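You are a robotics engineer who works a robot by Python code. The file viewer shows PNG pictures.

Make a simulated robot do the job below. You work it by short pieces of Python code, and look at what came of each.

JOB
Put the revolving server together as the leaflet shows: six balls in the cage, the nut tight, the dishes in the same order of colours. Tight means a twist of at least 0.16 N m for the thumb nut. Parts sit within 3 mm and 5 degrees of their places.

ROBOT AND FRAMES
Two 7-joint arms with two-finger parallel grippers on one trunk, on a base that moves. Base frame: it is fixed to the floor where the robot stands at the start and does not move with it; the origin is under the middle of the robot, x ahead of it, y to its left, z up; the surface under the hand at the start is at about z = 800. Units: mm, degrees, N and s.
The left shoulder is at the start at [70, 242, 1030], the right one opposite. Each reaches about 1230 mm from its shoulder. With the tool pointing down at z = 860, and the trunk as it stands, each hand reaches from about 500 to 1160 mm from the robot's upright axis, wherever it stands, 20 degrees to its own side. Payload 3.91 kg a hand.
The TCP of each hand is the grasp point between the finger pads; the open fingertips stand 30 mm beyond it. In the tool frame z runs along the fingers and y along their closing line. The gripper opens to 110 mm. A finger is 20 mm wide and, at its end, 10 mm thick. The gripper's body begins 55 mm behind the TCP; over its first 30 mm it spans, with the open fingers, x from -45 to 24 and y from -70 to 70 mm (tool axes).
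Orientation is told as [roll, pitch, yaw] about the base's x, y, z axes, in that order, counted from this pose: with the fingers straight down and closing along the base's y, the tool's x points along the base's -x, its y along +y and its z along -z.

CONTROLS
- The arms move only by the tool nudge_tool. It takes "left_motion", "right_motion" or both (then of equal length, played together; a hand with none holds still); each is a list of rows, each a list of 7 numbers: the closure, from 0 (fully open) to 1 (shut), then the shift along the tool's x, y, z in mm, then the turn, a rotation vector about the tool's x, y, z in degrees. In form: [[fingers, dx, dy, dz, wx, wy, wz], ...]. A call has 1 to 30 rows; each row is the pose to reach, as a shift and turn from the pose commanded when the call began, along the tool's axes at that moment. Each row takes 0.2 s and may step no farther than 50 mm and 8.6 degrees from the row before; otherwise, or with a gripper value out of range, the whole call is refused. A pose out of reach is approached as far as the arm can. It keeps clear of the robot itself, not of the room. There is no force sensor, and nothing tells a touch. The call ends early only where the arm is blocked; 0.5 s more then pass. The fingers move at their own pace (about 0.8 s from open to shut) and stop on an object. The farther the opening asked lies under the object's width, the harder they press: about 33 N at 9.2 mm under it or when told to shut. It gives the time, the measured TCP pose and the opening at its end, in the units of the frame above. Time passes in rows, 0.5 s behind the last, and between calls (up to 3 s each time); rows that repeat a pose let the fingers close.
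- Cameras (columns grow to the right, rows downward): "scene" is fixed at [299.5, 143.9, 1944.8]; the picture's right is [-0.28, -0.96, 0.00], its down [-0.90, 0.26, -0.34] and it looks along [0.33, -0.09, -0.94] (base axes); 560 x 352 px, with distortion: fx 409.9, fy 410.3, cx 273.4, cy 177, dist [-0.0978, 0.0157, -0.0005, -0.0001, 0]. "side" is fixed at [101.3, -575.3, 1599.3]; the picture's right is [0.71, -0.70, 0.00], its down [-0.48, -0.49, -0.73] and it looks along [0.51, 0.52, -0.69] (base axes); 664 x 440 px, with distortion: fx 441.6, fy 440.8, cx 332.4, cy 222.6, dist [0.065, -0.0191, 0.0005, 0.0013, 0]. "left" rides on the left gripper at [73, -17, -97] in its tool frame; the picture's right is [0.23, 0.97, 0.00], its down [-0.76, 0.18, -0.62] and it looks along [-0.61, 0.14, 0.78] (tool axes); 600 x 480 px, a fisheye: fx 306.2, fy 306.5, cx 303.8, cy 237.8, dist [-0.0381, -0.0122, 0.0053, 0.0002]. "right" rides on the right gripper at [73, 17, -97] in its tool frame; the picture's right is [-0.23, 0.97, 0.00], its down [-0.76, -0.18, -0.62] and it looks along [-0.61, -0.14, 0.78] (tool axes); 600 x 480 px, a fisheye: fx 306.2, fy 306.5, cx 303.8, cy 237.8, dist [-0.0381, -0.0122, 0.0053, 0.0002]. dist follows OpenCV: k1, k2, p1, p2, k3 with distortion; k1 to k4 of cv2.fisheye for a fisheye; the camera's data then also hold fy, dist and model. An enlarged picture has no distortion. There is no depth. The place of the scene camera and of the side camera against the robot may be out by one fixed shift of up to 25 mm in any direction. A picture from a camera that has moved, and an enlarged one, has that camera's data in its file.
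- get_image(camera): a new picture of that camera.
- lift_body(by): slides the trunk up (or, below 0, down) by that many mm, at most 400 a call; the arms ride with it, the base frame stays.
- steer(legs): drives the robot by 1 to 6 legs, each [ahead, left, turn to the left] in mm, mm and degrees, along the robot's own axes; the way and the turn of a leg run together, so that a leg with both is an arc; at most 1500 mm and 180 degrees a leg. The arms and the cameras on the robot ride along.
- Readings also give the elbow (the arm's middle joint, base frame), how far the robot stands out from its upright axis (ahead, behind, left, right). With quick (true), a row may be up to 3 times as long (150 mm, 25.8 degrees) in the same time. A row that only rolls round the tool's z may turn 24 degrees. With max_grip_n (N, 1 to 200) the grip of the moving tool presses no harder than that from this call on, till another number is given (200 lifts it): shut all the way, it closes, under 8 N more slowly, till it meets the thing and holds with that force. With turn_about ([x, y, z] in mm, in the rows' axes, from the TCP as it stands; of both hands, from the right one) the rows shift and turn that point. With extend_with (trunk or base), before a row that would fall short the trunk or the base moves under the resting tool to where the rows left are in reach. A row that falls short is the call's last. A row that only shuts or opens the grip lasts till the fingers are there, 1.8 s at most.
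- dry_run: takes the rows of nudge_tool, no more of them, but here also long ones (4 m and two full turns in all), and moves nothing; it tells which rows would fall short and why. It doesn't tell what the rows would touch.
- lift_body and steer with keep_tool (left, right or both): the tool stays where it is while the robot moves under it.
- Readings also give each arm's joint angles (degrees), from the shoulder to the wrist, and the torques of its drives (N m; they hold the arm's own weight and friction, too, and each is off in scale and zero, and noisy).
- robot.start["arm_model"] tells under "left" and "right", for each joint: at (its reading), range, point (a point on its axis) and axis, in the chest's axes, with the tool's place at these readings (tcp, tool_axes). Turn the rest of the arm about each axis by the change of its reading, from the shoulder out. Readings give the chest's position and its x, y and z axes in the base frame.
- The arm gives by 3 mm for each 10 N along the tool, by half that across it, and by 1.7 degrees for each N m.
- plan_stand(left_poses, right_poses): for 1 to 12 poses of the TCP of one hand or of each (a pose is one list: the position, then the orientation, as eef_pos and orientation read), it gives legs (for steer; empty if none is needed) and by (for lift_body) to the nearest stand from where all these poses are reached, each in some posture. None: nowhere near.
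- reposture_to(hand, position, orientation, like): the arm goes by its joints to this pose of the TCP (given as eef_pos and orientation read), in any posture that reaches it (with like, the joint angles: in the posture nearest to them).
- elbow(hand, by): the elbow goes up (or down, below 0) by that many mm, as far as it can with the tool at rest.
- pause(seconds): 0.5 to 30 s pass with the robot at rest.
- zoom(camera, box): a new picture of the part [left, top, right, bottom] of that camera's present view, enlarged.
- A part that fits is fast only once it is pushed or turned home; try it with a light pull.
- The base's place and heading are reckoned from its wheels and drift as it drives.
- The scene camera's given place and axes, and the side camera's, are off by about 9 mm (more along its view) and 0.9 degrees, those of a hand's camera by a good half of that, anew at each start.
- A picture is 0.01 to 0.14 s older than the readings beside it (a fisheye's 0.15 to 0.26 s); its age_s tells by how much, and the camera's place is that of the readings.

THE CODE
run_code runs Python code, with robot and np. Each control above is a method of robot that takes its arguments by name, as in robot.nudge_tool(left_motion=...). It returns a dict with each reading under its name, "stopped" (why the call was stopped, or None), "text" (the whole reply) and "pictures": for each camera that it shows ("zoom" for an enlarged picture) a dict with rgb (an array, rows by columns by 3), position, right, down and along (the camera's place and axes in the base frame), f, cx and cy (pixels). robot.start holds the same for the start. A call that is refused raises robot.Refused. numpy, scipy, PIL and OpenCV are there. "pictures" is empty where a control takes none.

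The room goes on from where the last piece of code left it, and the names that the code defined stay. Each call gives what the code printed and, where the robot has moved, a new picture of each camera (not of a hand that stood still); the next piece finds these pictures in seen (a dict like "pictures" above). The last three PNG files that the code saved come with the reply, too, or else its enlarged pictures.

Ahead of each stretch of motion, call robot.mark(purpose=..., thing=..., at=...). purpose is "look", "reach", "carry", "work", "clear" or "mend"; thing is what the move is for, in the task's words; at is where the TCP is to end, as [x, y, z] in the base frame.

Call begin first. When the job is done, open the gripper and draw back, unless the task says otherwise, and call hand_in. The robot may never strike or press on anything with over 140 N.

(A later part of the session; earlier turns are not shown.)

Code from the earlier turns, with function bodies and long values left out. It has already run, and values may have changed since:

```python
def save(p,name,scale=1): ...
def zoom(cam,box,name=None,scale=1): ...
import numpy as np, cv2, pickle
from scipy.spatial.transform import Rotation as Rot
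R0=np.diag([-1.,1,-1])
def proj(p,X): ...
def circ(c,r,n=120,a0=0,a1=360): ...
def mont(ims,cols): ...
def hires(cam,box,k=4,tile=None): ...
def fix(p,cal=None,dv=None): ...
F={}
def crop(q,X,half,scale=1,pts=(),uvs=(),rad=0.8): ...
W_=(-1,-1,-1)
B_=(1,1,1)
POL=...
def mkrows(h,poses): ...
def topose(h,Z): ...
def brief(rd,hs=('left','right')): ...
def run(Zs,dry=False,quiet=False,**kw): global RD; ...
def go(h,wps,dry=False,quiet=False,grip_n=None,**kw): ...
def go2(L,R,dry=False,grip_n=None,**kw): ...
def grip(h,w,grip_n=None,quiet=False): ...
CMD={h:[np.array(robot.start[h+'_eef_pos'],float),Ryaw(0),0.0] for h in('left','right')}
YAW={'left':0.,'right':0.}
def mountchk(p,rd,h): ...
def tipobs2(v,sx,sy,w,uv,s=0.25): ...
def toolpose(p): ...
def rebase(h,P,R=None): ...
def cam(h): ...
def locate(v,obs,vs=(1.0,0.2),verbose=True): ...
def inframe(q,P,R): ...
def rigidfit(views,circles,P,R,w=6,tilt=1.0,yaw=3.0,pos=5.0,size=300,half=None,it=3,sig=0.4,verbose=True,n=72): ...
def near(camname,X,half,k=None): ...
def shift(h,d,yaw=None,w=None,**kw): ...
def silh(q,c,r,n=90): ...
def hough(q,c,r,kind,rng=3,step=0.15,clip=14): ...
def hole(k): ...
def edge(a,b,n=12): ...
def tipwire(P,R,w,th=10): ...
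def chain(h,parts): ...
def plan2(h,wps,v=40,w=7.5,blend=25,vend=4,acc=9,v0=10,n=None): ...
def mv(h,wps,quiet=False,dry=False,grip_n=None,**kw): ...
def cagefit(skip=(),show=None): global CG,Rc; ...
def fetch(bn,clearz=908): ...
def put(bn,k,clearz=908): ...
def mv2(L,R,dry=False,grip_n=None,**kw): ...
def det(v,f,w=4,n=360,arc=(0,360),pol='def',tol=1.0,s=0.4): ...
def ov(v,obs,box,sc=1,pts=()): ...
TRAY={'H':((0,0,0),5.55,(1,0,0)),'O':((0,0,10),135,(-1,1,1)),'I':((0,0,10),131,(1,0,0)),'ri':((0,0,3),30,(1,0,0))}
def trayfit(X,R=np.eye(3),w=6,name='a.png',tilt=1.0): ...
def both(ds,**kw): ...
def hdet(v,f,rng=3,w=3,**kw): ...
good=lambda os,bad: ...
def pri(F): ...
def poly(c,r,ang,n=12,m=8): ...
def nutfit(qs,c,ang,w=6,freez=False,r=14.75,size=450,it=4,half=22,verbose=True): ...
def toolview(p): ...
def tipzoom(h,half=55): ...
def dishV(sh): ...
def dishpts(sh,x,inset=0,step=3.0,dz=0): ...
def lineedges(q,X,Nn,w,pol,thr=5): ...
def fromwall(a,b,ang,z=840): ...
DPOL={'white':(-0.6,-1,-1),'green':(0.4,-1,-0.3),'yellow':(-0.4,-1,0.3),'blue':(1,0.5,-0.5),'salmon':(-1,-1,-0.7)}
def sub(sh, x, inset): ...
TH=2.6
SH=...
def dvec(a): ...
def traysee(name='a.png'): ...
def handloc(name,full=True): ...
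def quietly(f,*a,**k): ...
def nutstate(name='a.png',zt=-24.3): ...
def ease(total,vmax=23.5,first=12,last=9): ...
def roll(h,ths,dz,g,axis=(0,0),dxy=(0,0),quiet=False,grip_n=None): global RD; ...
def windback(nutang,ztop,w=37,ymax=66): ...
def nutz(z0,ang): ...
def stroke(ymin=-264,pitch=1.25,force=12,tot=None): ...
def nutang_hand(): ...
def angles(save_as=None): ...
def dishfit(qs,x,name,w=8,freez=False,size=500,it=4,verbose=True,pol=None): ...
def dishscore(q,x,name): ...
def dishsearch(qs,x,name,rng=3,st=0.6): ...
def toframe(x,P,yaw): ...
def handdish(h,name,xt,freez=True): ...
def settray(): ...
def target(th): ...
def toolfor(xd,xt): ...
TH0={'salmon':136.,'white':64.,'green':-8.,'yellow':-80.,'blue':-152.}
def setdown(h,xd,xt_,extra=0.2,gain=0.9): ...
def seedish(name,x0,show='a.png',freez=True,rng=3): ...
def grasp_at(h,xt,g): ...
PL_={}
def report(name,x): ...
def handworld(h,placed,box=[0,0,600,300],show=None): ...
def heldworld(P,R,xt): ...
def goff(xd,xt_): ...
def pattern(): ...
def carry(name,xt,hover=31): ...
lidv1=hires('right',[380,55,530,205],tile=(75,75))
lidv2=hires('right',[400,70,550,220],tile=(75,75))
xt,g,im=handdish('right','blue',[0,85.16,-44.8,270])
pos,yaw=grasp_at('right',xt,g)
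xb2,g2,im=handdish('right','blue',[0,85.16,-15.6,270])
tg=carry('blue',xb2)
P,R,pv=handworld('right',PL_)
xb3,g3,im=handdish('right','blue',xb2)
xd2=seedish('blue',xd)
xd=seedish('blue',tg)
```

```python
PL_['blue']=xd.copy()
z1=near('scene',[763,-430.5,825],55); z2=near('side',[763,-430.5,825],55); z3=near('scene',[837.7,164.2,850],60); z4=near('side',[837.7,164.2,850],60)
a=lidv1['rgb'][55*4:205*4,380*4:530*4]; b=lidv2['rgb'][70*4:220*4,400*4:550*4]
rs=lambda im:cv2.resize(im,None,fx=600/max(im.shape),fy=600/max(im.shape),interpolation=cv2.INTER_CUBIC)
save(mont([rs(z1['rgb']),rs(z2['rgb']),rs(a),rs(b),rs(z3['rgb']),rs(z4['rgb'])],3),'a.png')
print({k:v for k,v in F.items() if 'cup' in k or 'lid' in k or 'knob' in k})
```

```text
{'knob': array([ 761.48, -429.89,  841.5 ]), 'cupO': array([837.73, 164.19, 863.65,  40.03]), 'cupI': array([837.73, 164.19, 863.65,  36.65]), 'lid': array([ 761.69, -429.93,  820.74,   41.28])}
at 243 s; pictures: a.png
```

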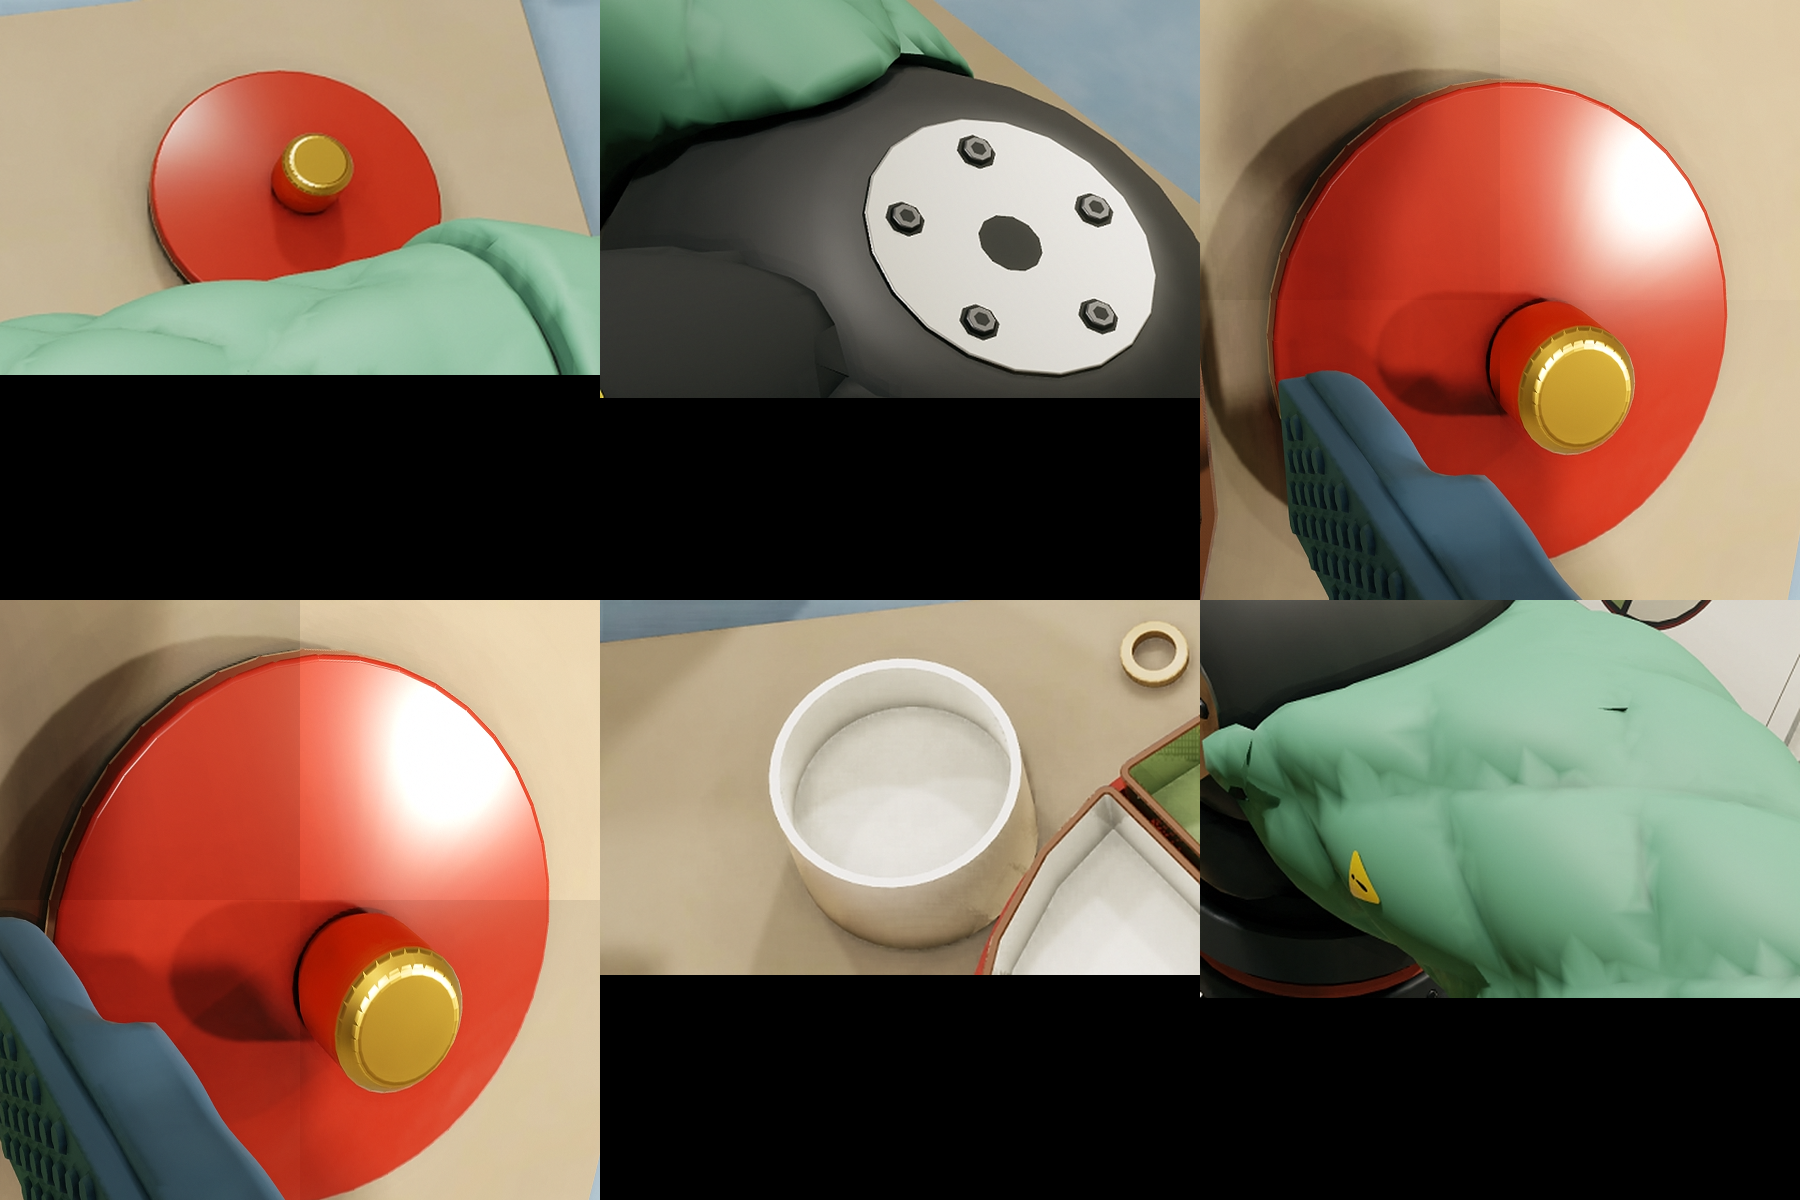

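```python
p0=CMD['right'][0].copy(); yr=YAW['right']
Rw=[((p0[0],p0[1],934),yr,96),((761.6,-429.9,934),yr,44),((761.6,-429.9,884),yr,44)]
Lw=[((837.7,164.2,935),46,97),((837.7,164.2,903),46,97)]
robot.mark(purpose='clear',thing='blue dish',at=[p0[0],p0[1],934])
r=grip('right',96)
r=mv2(Lw,Rw,dry=True,blend=16,w=8,v=40,v0=8,vend=5); print(r['text'][:300])
assert 'fall' not in r['text']
robot.mark(purpose='reach',thing='cup (left hand) and lid (right hand)',at=[837.7,164.2,873.7])
r=mv2(Lw,Rw,blend=16,w=8,v=40,v0=8,vend=5)
robot.pause(seconds=0.5)
out=traysee(); Tp,TR=out[0],out[1]; settray()
for k in PL_:
    PL_[k]=seedish(k,PL_[k],show='a.png' if k=='blue' else None); report(k,PL_[k])
print(pattern())
```

```text
right t 244.0 pos [621.8  -0.1 892.7] ori [-0.1, -0.2, -61.4] w 96.4 err [ 1.78 -1.27  0.79]
    q [89.0, 31.4, -80.9, 118.6, -87.1, 97.9, -31.4] tq [47.9, -1.29, 13.58, -2.34, 0.34, 0.12, -0.24]
every row is in reach
every row is in reach
left t 249.0 pos [837.4 163.3 903.9] ori [0.2, 0.2, 46.3] w 97.3 err [-0.3 -0.9  0.9]
    q [96.6, 38.9, -91.0, 93.8, 94.9, -92.6, 101.2] tq [47.5, -0.47, 20.78, -4.54, 0.14, -0.07, -0.13]
right t 249.0 pos [ 762.7 -429.8  885.5] ori [-0.3, 0.1, -61.4] w 44.0 err [1.1 0.1 1.5]
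    q [85.9, 63.3, -78.3, 102.3, -90.4, 98.2, -79.8] tq [39.57, 1.33, 15.29, -1.22, 0.34, 0.01, -0.27]
  inliers 152 / 169 rms 0.36
  inliers 93 / 97 rms 0.31
  inliers 74 / 77 rms 0.35
P [696.2   40.32 849.35] rot [-0.09  0.01 -0.  ]
salmon [695.7   41.01 876.84 135.57] med 0.14 inl 181 / 182
salmon angle 135.57 radial 0.84 side -0.14 height 27.50
white [696.63  40.32 876.82  63.47] med 0.13 inl 178 / 183
white angle 63.47 radial 0.19 side -0.39 height 27.47
green [698.19  39.27 876.95  -8.75] med 0.24 inl 150 / 157
green angle -8.75 radial 2.12 side -0.73 height 27.60
yellow [696.25  40.11 876.86 -80.73] med 0.10 inl 182 / 182
yellow angle -80.73 radial 0.22 side 0.01 height 27.51
blue [ 694.9    40.56  877.02 -151.59] med 0.17 inl 175 / 183
blue angle -151.59 radial 1.03 side -0.83 height 27.68
-0.6798856173912157
at 249 s; pictures: scene, right, left, side, a.png
```

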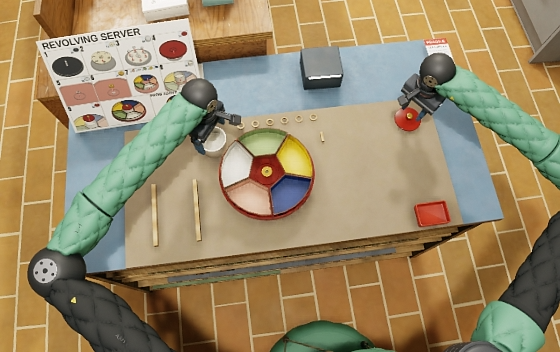

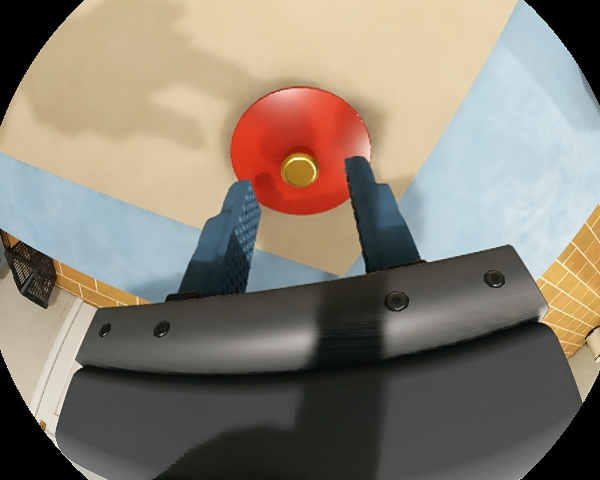

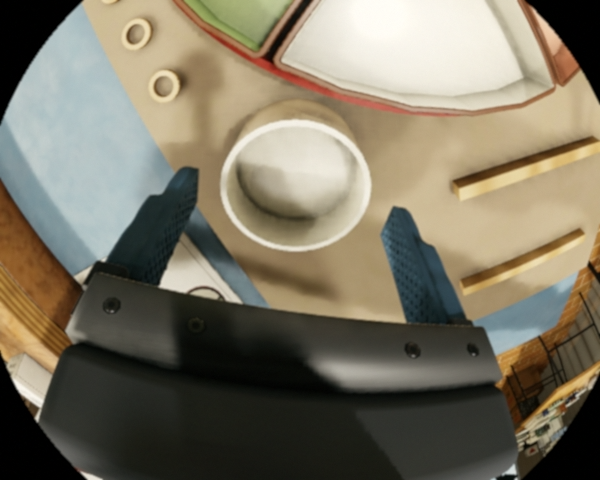

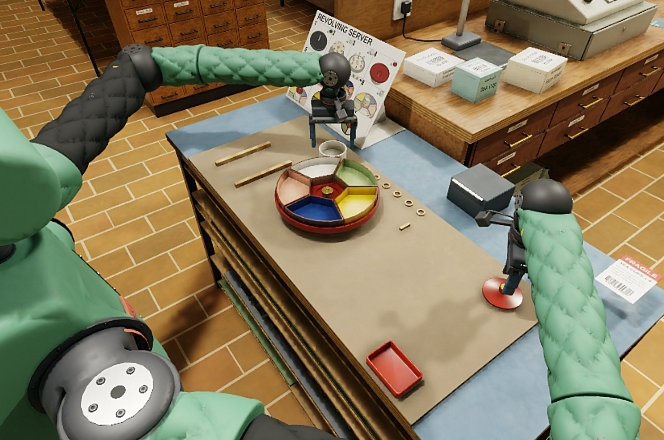

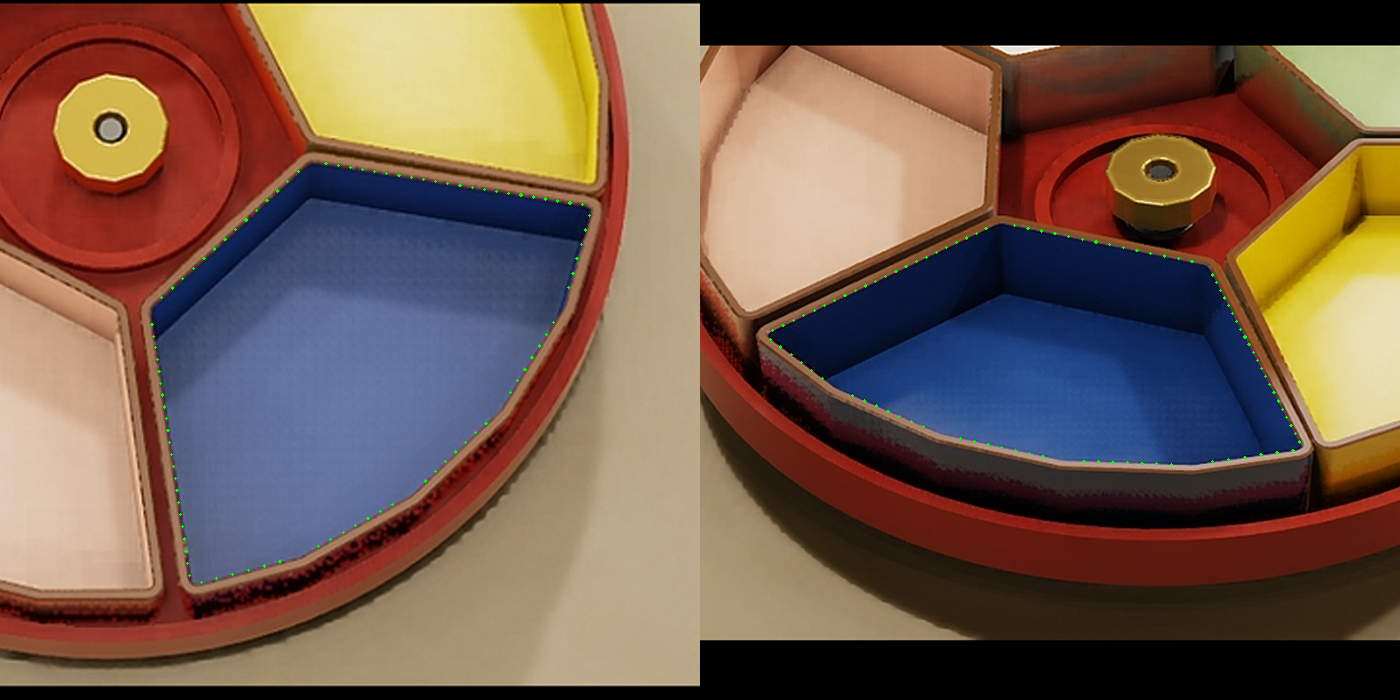

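```python
print(SH if np.size(SH)<60 else np.array(SH).shape, TH if np.size(TH)<30 else np.shape(TH), DPOL)
ps=hires('scene',[210,118,325,228],k=6,tile=(60,40)); pd=hires('side',[265,145,390,240],k=6,tile=(70,48))
a=ps['rgb'][118*6:228*6,210*6:325*6]; b=pd['rgb'][145*6:240*6,265*6:390*6]
save(mont([cv2.resize(a,None,fx=1.3,fy=1.3,interpolation=cv2.INTER_CUBIC),cv2.resize(b,None,fx=1.3,fy=1.3,interpolation=cv2.INTER_CUBIC)],2),'a.png')
```

```text
[ 42.5  127.82  29.73  14.46] 2.6 {'white': (-0.6, -1, -1), 'green': (0.4, -1, -0.3), 'yellow': (-0.4, -1, 0.3), 'blue': (1, 0.5, -0.5), 'salmon': (-1, -1, -0.7)}
at 249 s; pictures: a.png
```

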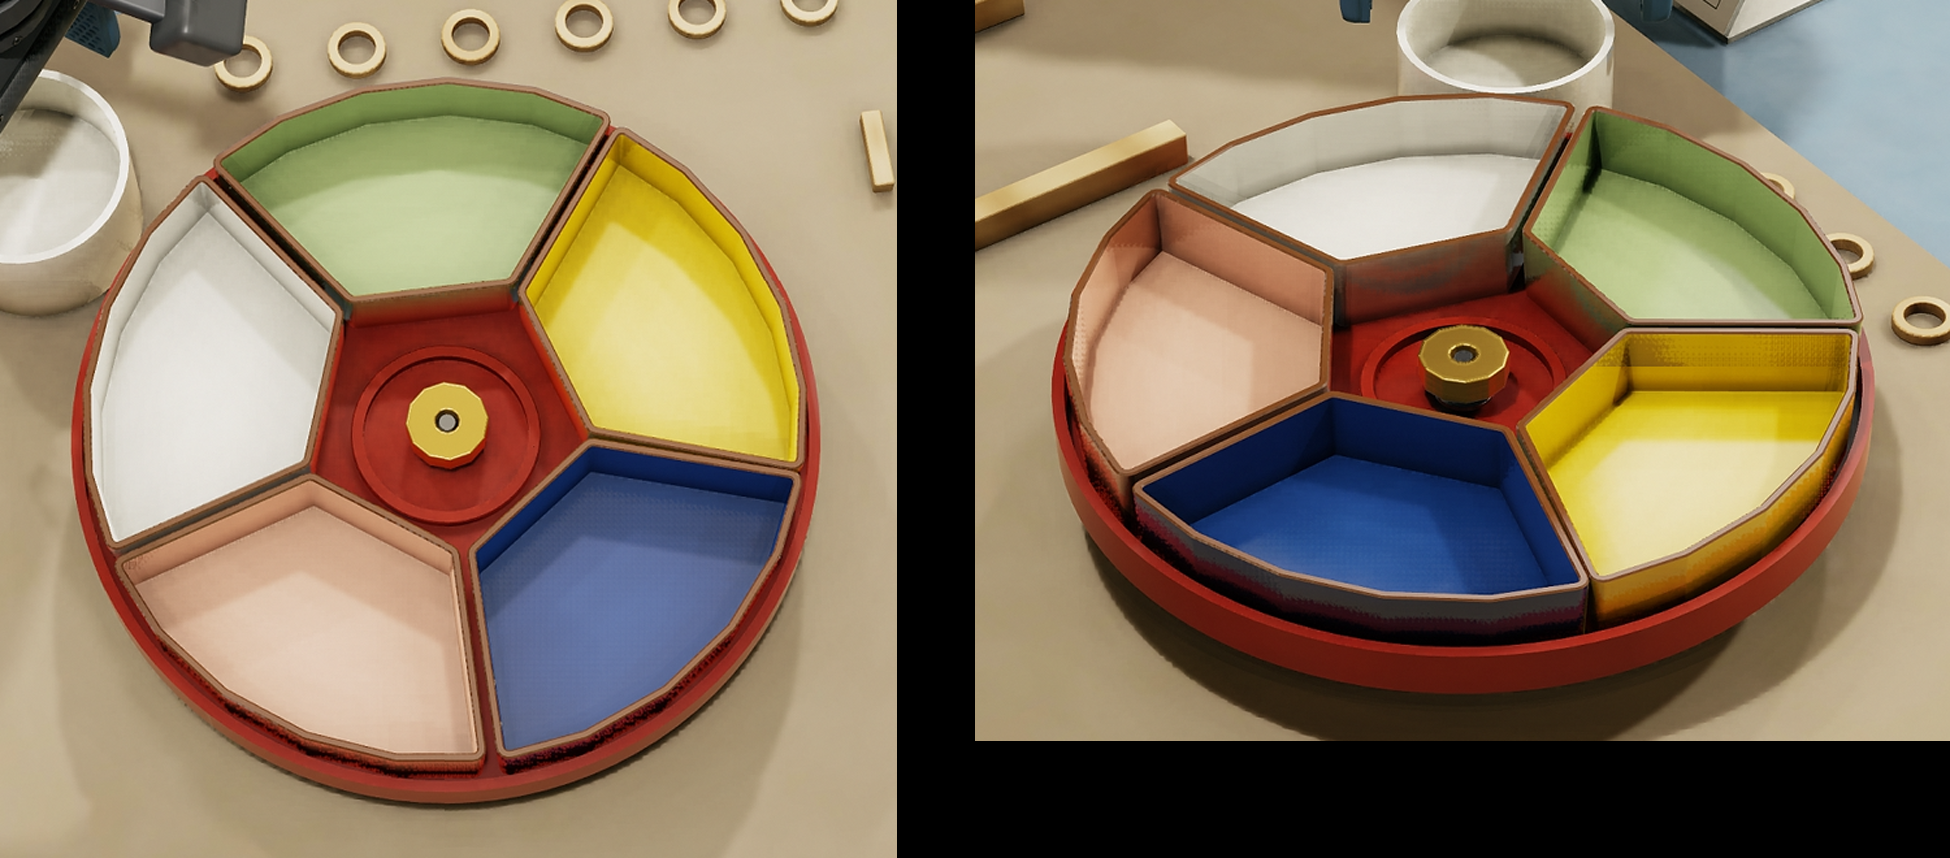

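```python
pl=hires('left',[160,0,580,130],tile=(110,65))
a=pl['rgb'][0:130*4,160*4:580*4]
pc=hires('left',[205,90,385,265],tile=(90,90)); q=toolview(pc)
print(W_,B_,POL.get('cupO'),POL.get('cupI'), TRAY)
CUP={'O':((0,0,0),40.03,POL['cupO']),'I':((0,0,0),36.65,POL['cupI'])}
o=rigidfit([q],[CUP],np.array([0,0,-39.4]),np.eye(3),w=10,size=700,half=55,yaw=0.01,tilt=0.3,n=120,it=4)
save(a,'b.png'); save(mont(o[2],1),'a.png')
```

```text
(-1, -1, -1) (1, 1, 1) (-1, -1, -1) (1, 1, 1) {'O': ((0, 0, 10), 135, (-1, 1, 1)), 'I': ((0, 0, 10), 131, (1, 0, 0)), 'ri': ((0, 0, 4), 30, (1, 0, 0)), 'H': ((0, 0, 0), 5.55, (1, 0, 0), (130, 280))}
  inliers 217 / 236 rms 0.54
P [  0.14  -0.04 -40.04] rot [-0.28  0.12 -0.  ]
at 249 s; pictures: b.png, a.png
```

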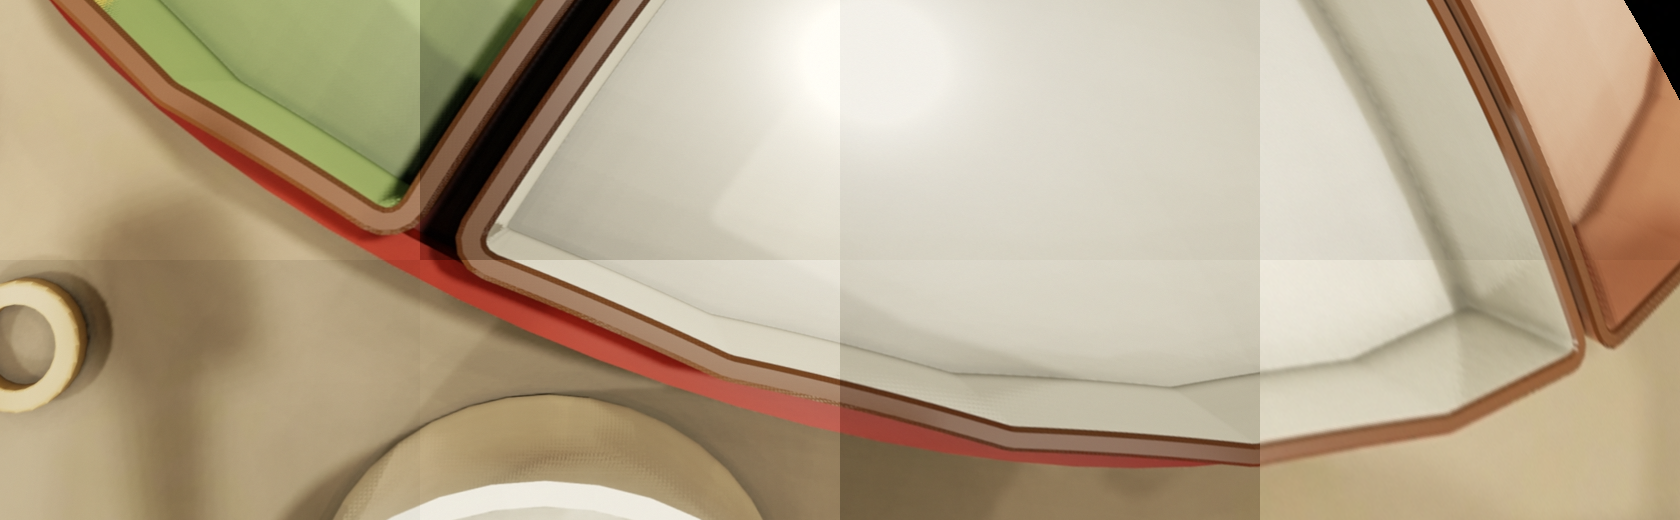

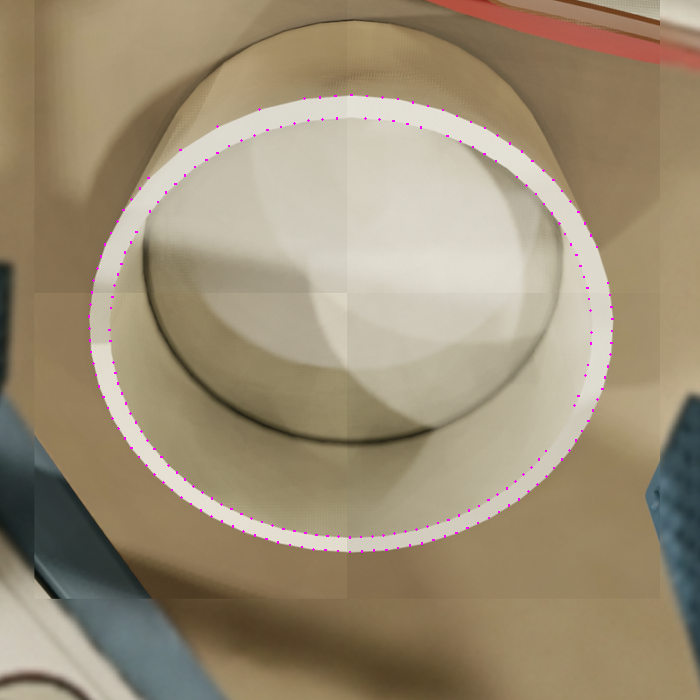

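```python
cP=o[0]
g_=cv2.GaussianBlur(pc['rgb'].astype(np.float32).sum(2),(0,0),1)
for dz in np.arange(18,44,1.0):
    X=circ(cP-[0,0,dz],36.5,180); u=proj(q,X); m=X[:,0]>cP[0]+8
    v=cv2.remap(g_,u[None,m,0].astype(np.float32),u[None,m,1].astype(np.float32),cv2.INTER_LINEAR).mean(); print(dz,round(float(v)),end='; ')
z1=zoom('scene',[35,15,210,135]); z2=zoom('side',[285,5,410,150])
save(mont([cv2.resize(z1['rgb'],None,fx=1.7,fy=1.7,interpolation=cv2.INTER_CUBIC),cv2.resize(z2['rgb'],None,fx=1.5,fy=1.5,interpolation=cv2.INTER_CUBIC)],2),'a.png')
import glob; print(sorted(glob.glob('/workdir/runs/start0/*.png'))[:10], [f for f in glob.glob('/workdir/runs/start0/*.png') if 'zoom' not in f and not f.split('/')[-1][0].isdigit()])
```

```text
18.0 417; 19.0 414; 20.0 412; 21.0 409; 22.0 405; 23.0 402; 24.0 397; 25.0 386; 26.0 349; 27.0 272; 28.0 211; 29.0 256; 30.0 321; 31.0 359; 32.0 372; 33.0 380; 34.0 386; 35.0 391; 36.0 396; 37.0 401; 38.0 407; 39.0 411; 40.0 415; 41.0 419; 42.0 423; 43.0 428; ['/workdir/runs/start0/a.png', '/workdir/runs/start0/b.png', '/workdir/runs/start0/c.png'] ['/workdir/runs/start0/a.png', '/workdir/runs/start0/c.png', '/workdir/runs/start0/b.png']
at 249 s; pictures: a.png
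```

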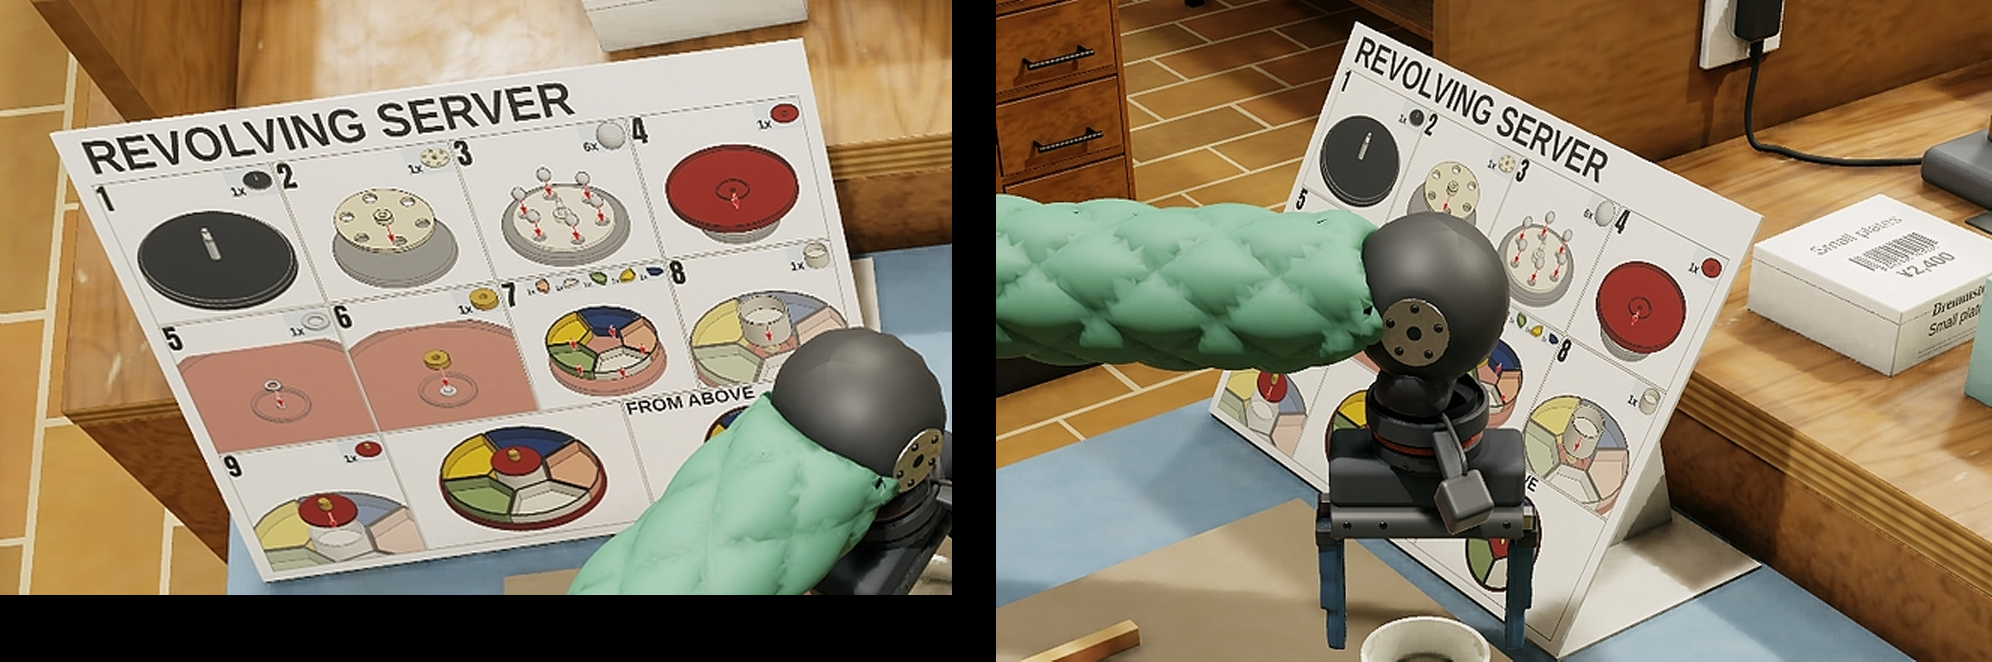

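```python
z1=zoom('scene',[160,66,190,92]); z2=zoom('side',[358,86,386,112])
save(mont([cv2.resize(z1['rgb'],None,fx=1.7,fy=1.7,interpolation=cv2.INTER_CUBIC),cv2.resize(z2['rgb'],None,fx=1.5,fy=1.5,interpolation=cv2.INTER_CUBIC)],2),'a.png')
```

```text
at 249 s; pictures: a.png
```

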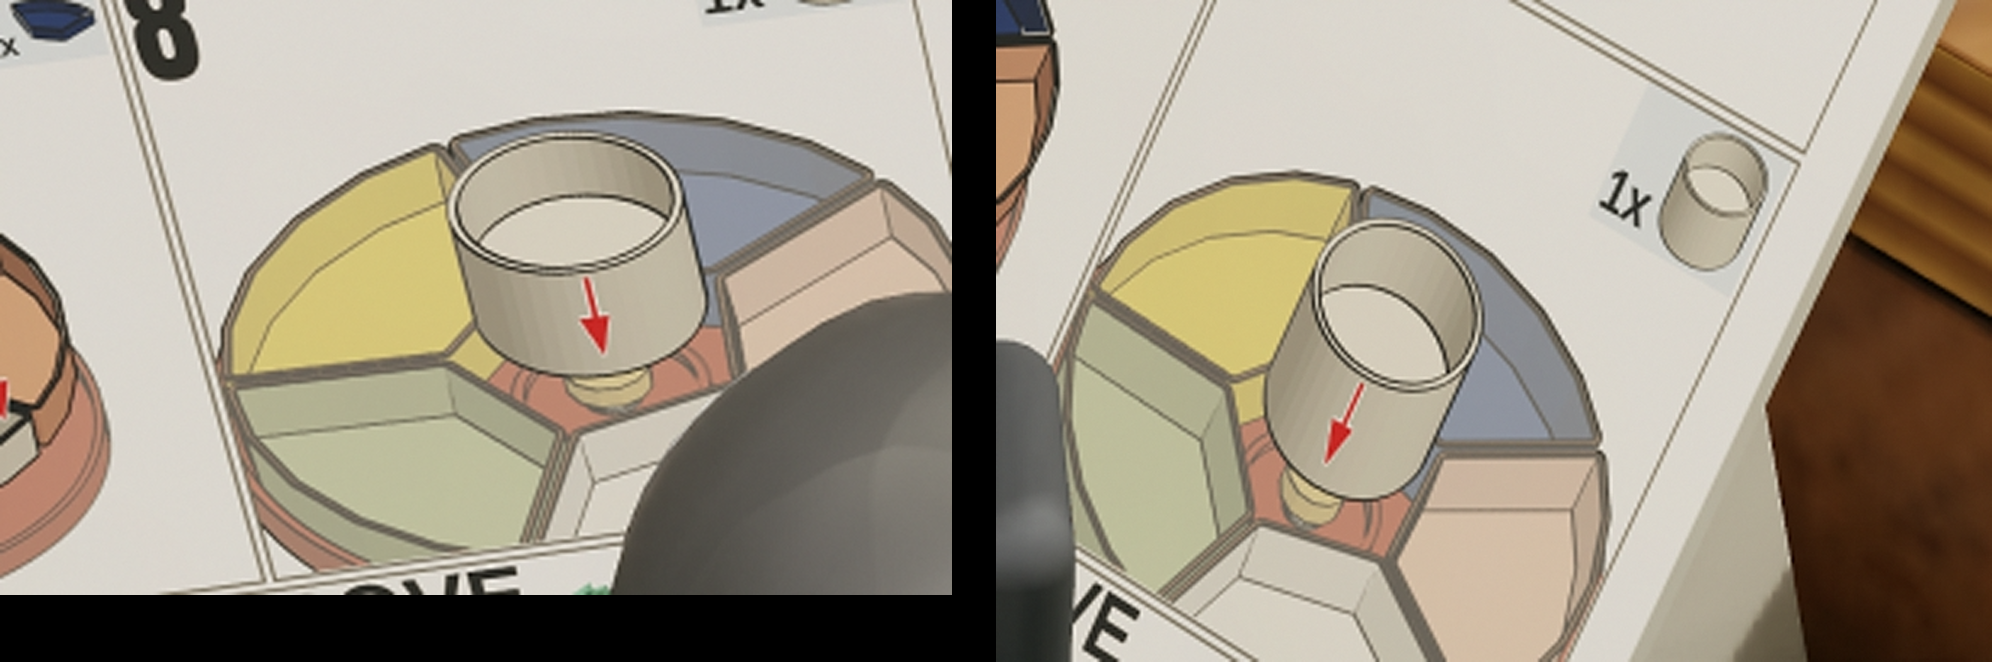

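```python
robot.mark(purpose='reach',thing='cup',at=[837.7,164.2,873])
r=mv('left',[((837.7,164.2,872.8),None,None)],v=10,v0=5,acc=3,vend=2.5)
r=grip('left',0,grip_n=20)
def handcup(z0,box=[185,90,405,300]):
    pc=hires('left',box,tile=(110,105)); q=toolview(pc)
    return rigidfit([q],[CUP],np.array(z0,float),np.eye(3),w=10,size=700,half=55,yaw=0.01,tilt=1,n=120,it=4)
o=handcup([0,0,-9.8]); cP=o[0]
save(mont(o[2],1),'a.png')
```

```text
left t 251.0 pos [838.1 165.1 873.1] ori [0.2, 0.2, 46.3] w 97.3 err [0.4 0.9 0.3]
    q [94.6, 39.0, -91.4, 94.0, 93.2, -91.0, 101.2] tq [47.74, 0.79, 21.16, -4.4, 0.25, -0.01, -0.28]
left t 252.2 pos [838.  164.8 872.9] ori [0.1, -0.3, 46.2] w 78.5 err [0.3 0.6 0.1]
    q [94.5, 38.9, -91.4, 94.1, 93.1, -91.0, 101.3] tq [46.59, 1.44, 20.42, -4.15, 0.04, 0.12, -0.2]
  inliers 164 / 213 rms 0.47
P [ 0.44  0.02 -9.57] rot [-0.03  0.28 -0.  ]
at 252 s; pictures: scene, left, side, a.png
```

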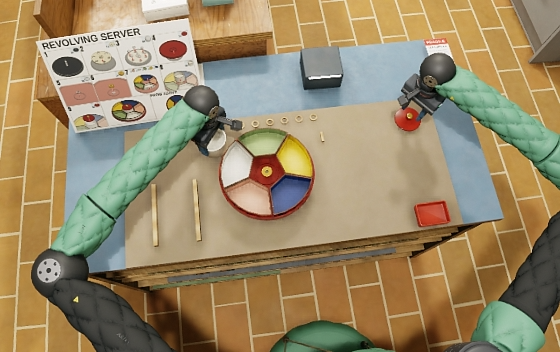

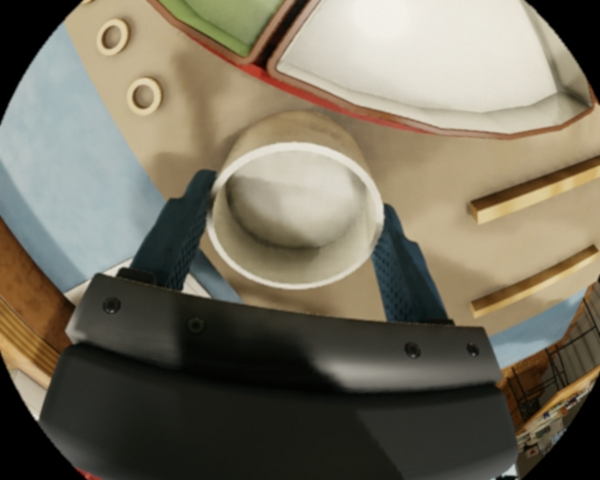

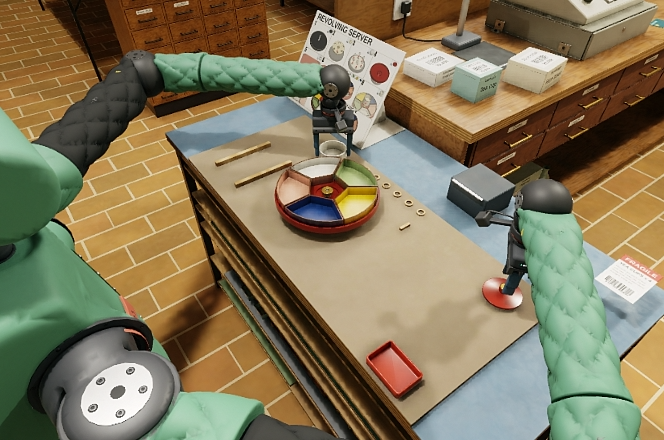

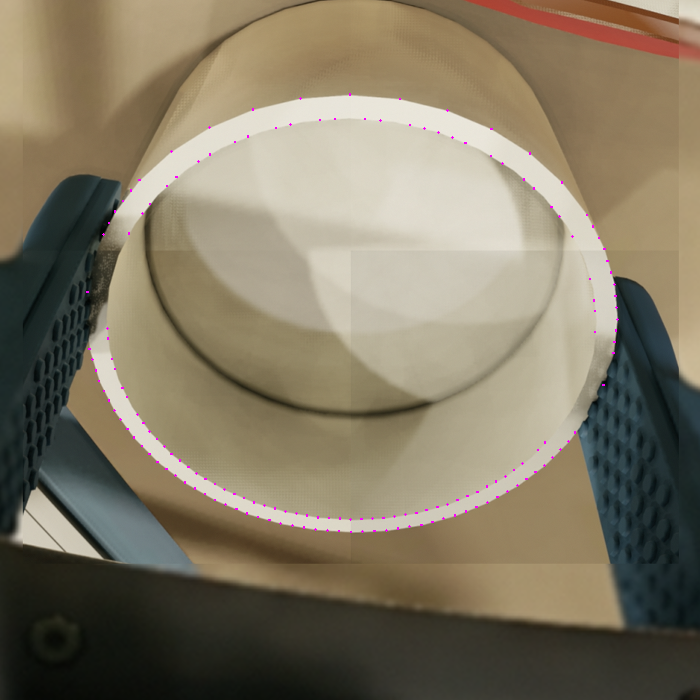

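```python
off=Rot.from_euler('z',46,degrees=True).apply([cP[0],cP[1],0])
Pc=np.r_[Tp[:2]-off[:2],910.6]
Lw=[((837.7,164.2,958),46,None),((Pc[0],Pc[1],958),46,None),((Pc[0],Pc[1],942),46,None)]
r=mv('left',Lw,dry=True,blend=[14,8]); assert 'every row is in reach' in r['text']
robot.mark(purpose='carry',thing='cup',at=list(Pc))
r=mv('left',Lw,blend=[14,8],v=30,v0=6,vend=3,w=8)
robot.pause(seconds=0.5)
o=handcup(cP); cP2=o[0]; cR2=o[1]
def seecup(P0,name='a.png'):
    z1=near('scene',P0,62); z2=near('side',P0-[0,0,15],62)
    return rigidfit([fix(z1),fix(z2)],[CUP,CUP],np.array(P0,float),np.eye(3),w=12,size=600,half=60,yaw=0.01,tilt=1,n=120,it=4)
oc=seecup(np.r_[Tp[:2],932.5])
P,R,pv=handworld('left',PL_,box=[40,0,560,330])
cw=P+(R@R0.T)@cP2; print('cup by hand cam',cw,cw-Tp,'by fixed',oc[0]-Tp)
save(mont(o[2]+oc[2],3),'a.png')
```

```text
every row is in reach
left t 255.3 pos [697.9  39.3 942.6] ori [0.2, -0.3, 46.2] w 78.5 err [ 1.99 -0.69  0.6 ]
    q [100.1, 34.2, -88.9, 109.9, 99.6, -93.4, 122.2] tq [44.72, 0.17, 21.03, -5.4, 0.24, -0.13, -0.22]
  inliers 158 / 202 rms 0.46
P [ 0.42 -0.   -9.59] rot [-0.02  0.3  -0.  ]
  inliers 94 / 116 rms 0.45
  inliers 214 / 219 rms 0.24
P [696.34  39.41 933.28] rot [-0.    0.25 -0.  ]
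dv [-0.75 -1.94 -0.79  0.02  0.25  0.05] inl 228 / 260 tool [696.21  39.   942.74] [ 0.38 -0.2  46.15] cmd [695.91  39.99 942.  ] 46.0
cup by hand cam [696.48  39.37 933.16] [ 0.28 -0.95 83.81] by fixed [ 0.14 -0.91 83.94]
at 256 s; pictures: scene, left, side
```

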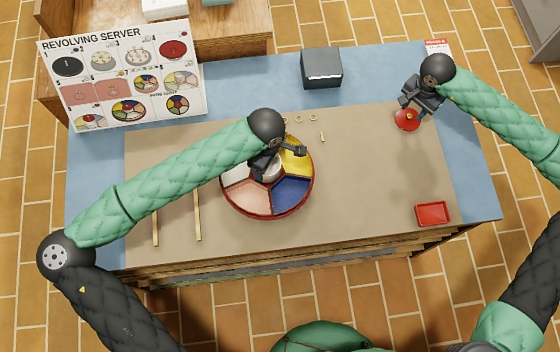

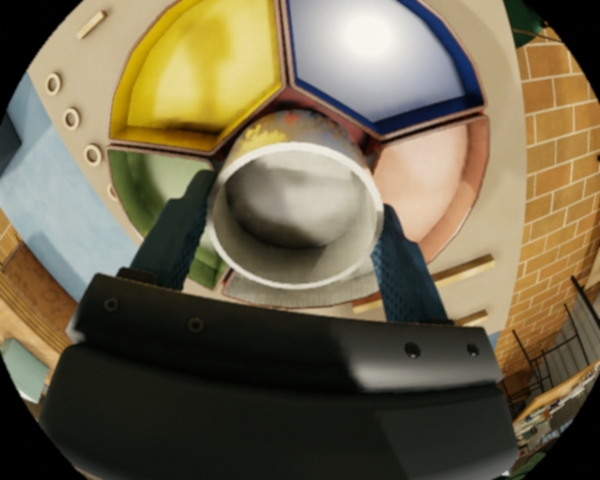

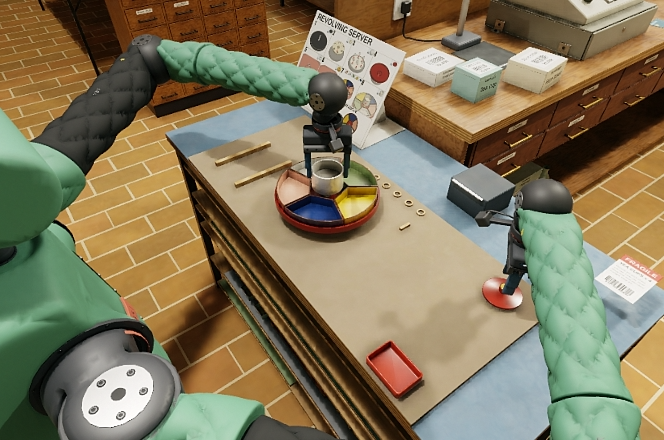

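```python
p0=CMD['left'][0].copy(); d=np.array([0,0.5,0])
r=mv('left',[(p0+d+[0,0,-1.5],None,None),(p0+d+[0,0,-32.0],None,None)],v=5,v0=2.5,acc=2,vend=1.5,blend=1)
robot.pause(seconds=0.5)
o=handcup(cP); cP3=o[0]
oc=seecup(np.r_[Tp[:2],901.4])
out=traysee()
P,R,pv=handworld('left',PL_,box=[20,0,580,350])
cw=P+(R@R0.T)@cP3; print('cup by hand cam',cw,cw-Tp,'by fixed',oc[0]-out[0])
save(mont(o[2]+oc[2],3),'a.png')
```

```text
left t 257.8 pos [697.4  41.6 911. ] ori [0.1, -0.3, 46.2] w 78.5 err [1.49 1.11 1.  ]
    q [97.9, 34.5, -89.9, 110.6, 97.1, -91.9, 122.4] tq [43.49, 1.11, 19.97, -5.31, 0.08, -0.07, -0.14]
  inliers 142 / 181 rms 0.46
P [ 0.48  0.01 -9.66] rot [0.04 0.18 0.  ]
  inliers 99 / 112 rms 0.29
  inliers 198 / 204 rms 0.20
P [696.88  40.67 901.57] rot [0.06 0.14 0.  ]
  inliers 125 / 134 rms 0.29
  inliers 91 / 100 rms 0.27
  inliers 9 / 10 rms 0.56
P [696.46  40.06 849.19] rot [-0.07  0.2  -0.  ]
dv [-2.56  1.7   0.04 -0.61 -0.02 -0.22] inl 84 / 147 tool [695.71  42.24 911.15] [-0.36  0.13 45.97] cmd [695.91  40.49 910.  ] 46.0
cup by hand cam [696.06  42.53 901.49] [-0.14  2.21 52.14] by fixed [ 0.42  0.61 52.38]
at 258 s; pictures: scene, left, side
```

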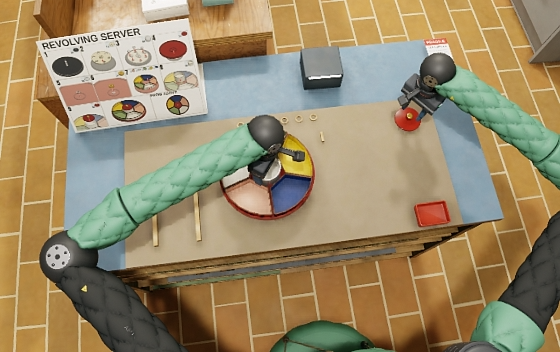

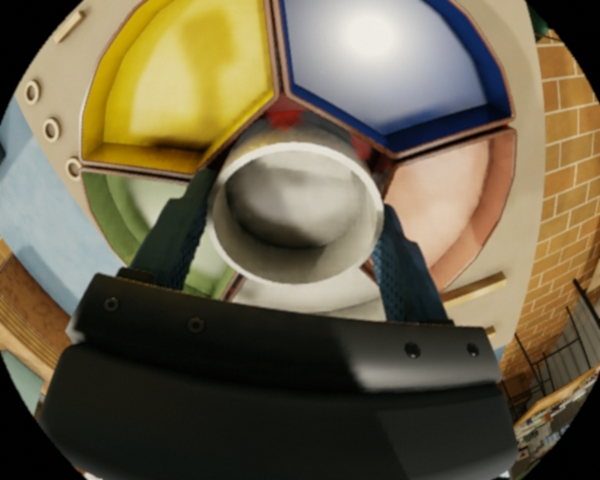

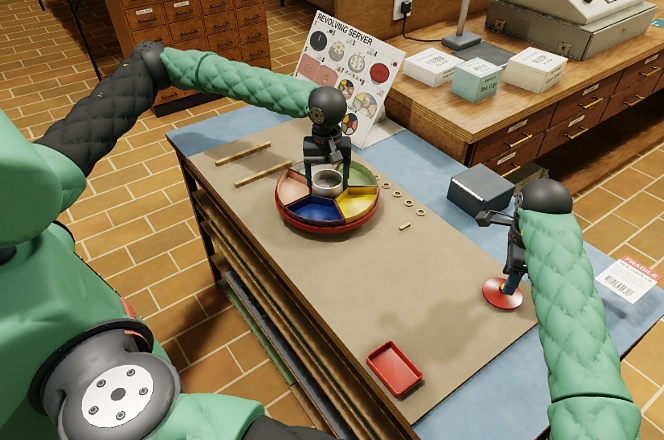

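```python
pr=hires('right',[220,75,385,230],tile=(85,80)); q=toolview(pr)
print(POL.get('lid'))
LID={'rim':((0,0,0),41.28,POL['lid'])}
o=rigidfit([q],[LID],np.array([0,0,-63.5]),np.eye(3),w=14,size=800,half=50,yaw=0.01,tilt=0.2,n=120,it=4)
z1=near('scene',[761.6,-429.9,825],55); z2=near('side',[761.6,-429.9,825],55)
o2=rigidfit([fix(z1),fix(z2)],[LID,LID],np.array([761.6,-429.9,820.7]),np.eye(3),w=10,size=800,half=50,yaw=0.01,tilt=0.2,n=120,it=4)
lP=o[0]
im=crop(q,lP+[0,0,10],25,800,pts=[circ(lP+[0,0,20.5],8.0,30),circ(lP+[0,0,18.5],10,40),circ(lP,10,40)],rad=1)
save(mont([o[2][0],im,o2[2][0],o2[2][1]],2),'a.png')
```

```text
(-1, 1, 1)
  inliers 100 / 101 rms 0.22
P [ -0.76  -0.21 -65.41] rot [ 0.24 -0.03 -0.  ]
  inliers 63 / 92 rms 0.49
  inliers 92 / 98 rms 0.41
P [ 761.15 -430.13  820.33] rot [ 0.31 -1.93 -0.01]
at 258 s; pictures: a.png
```

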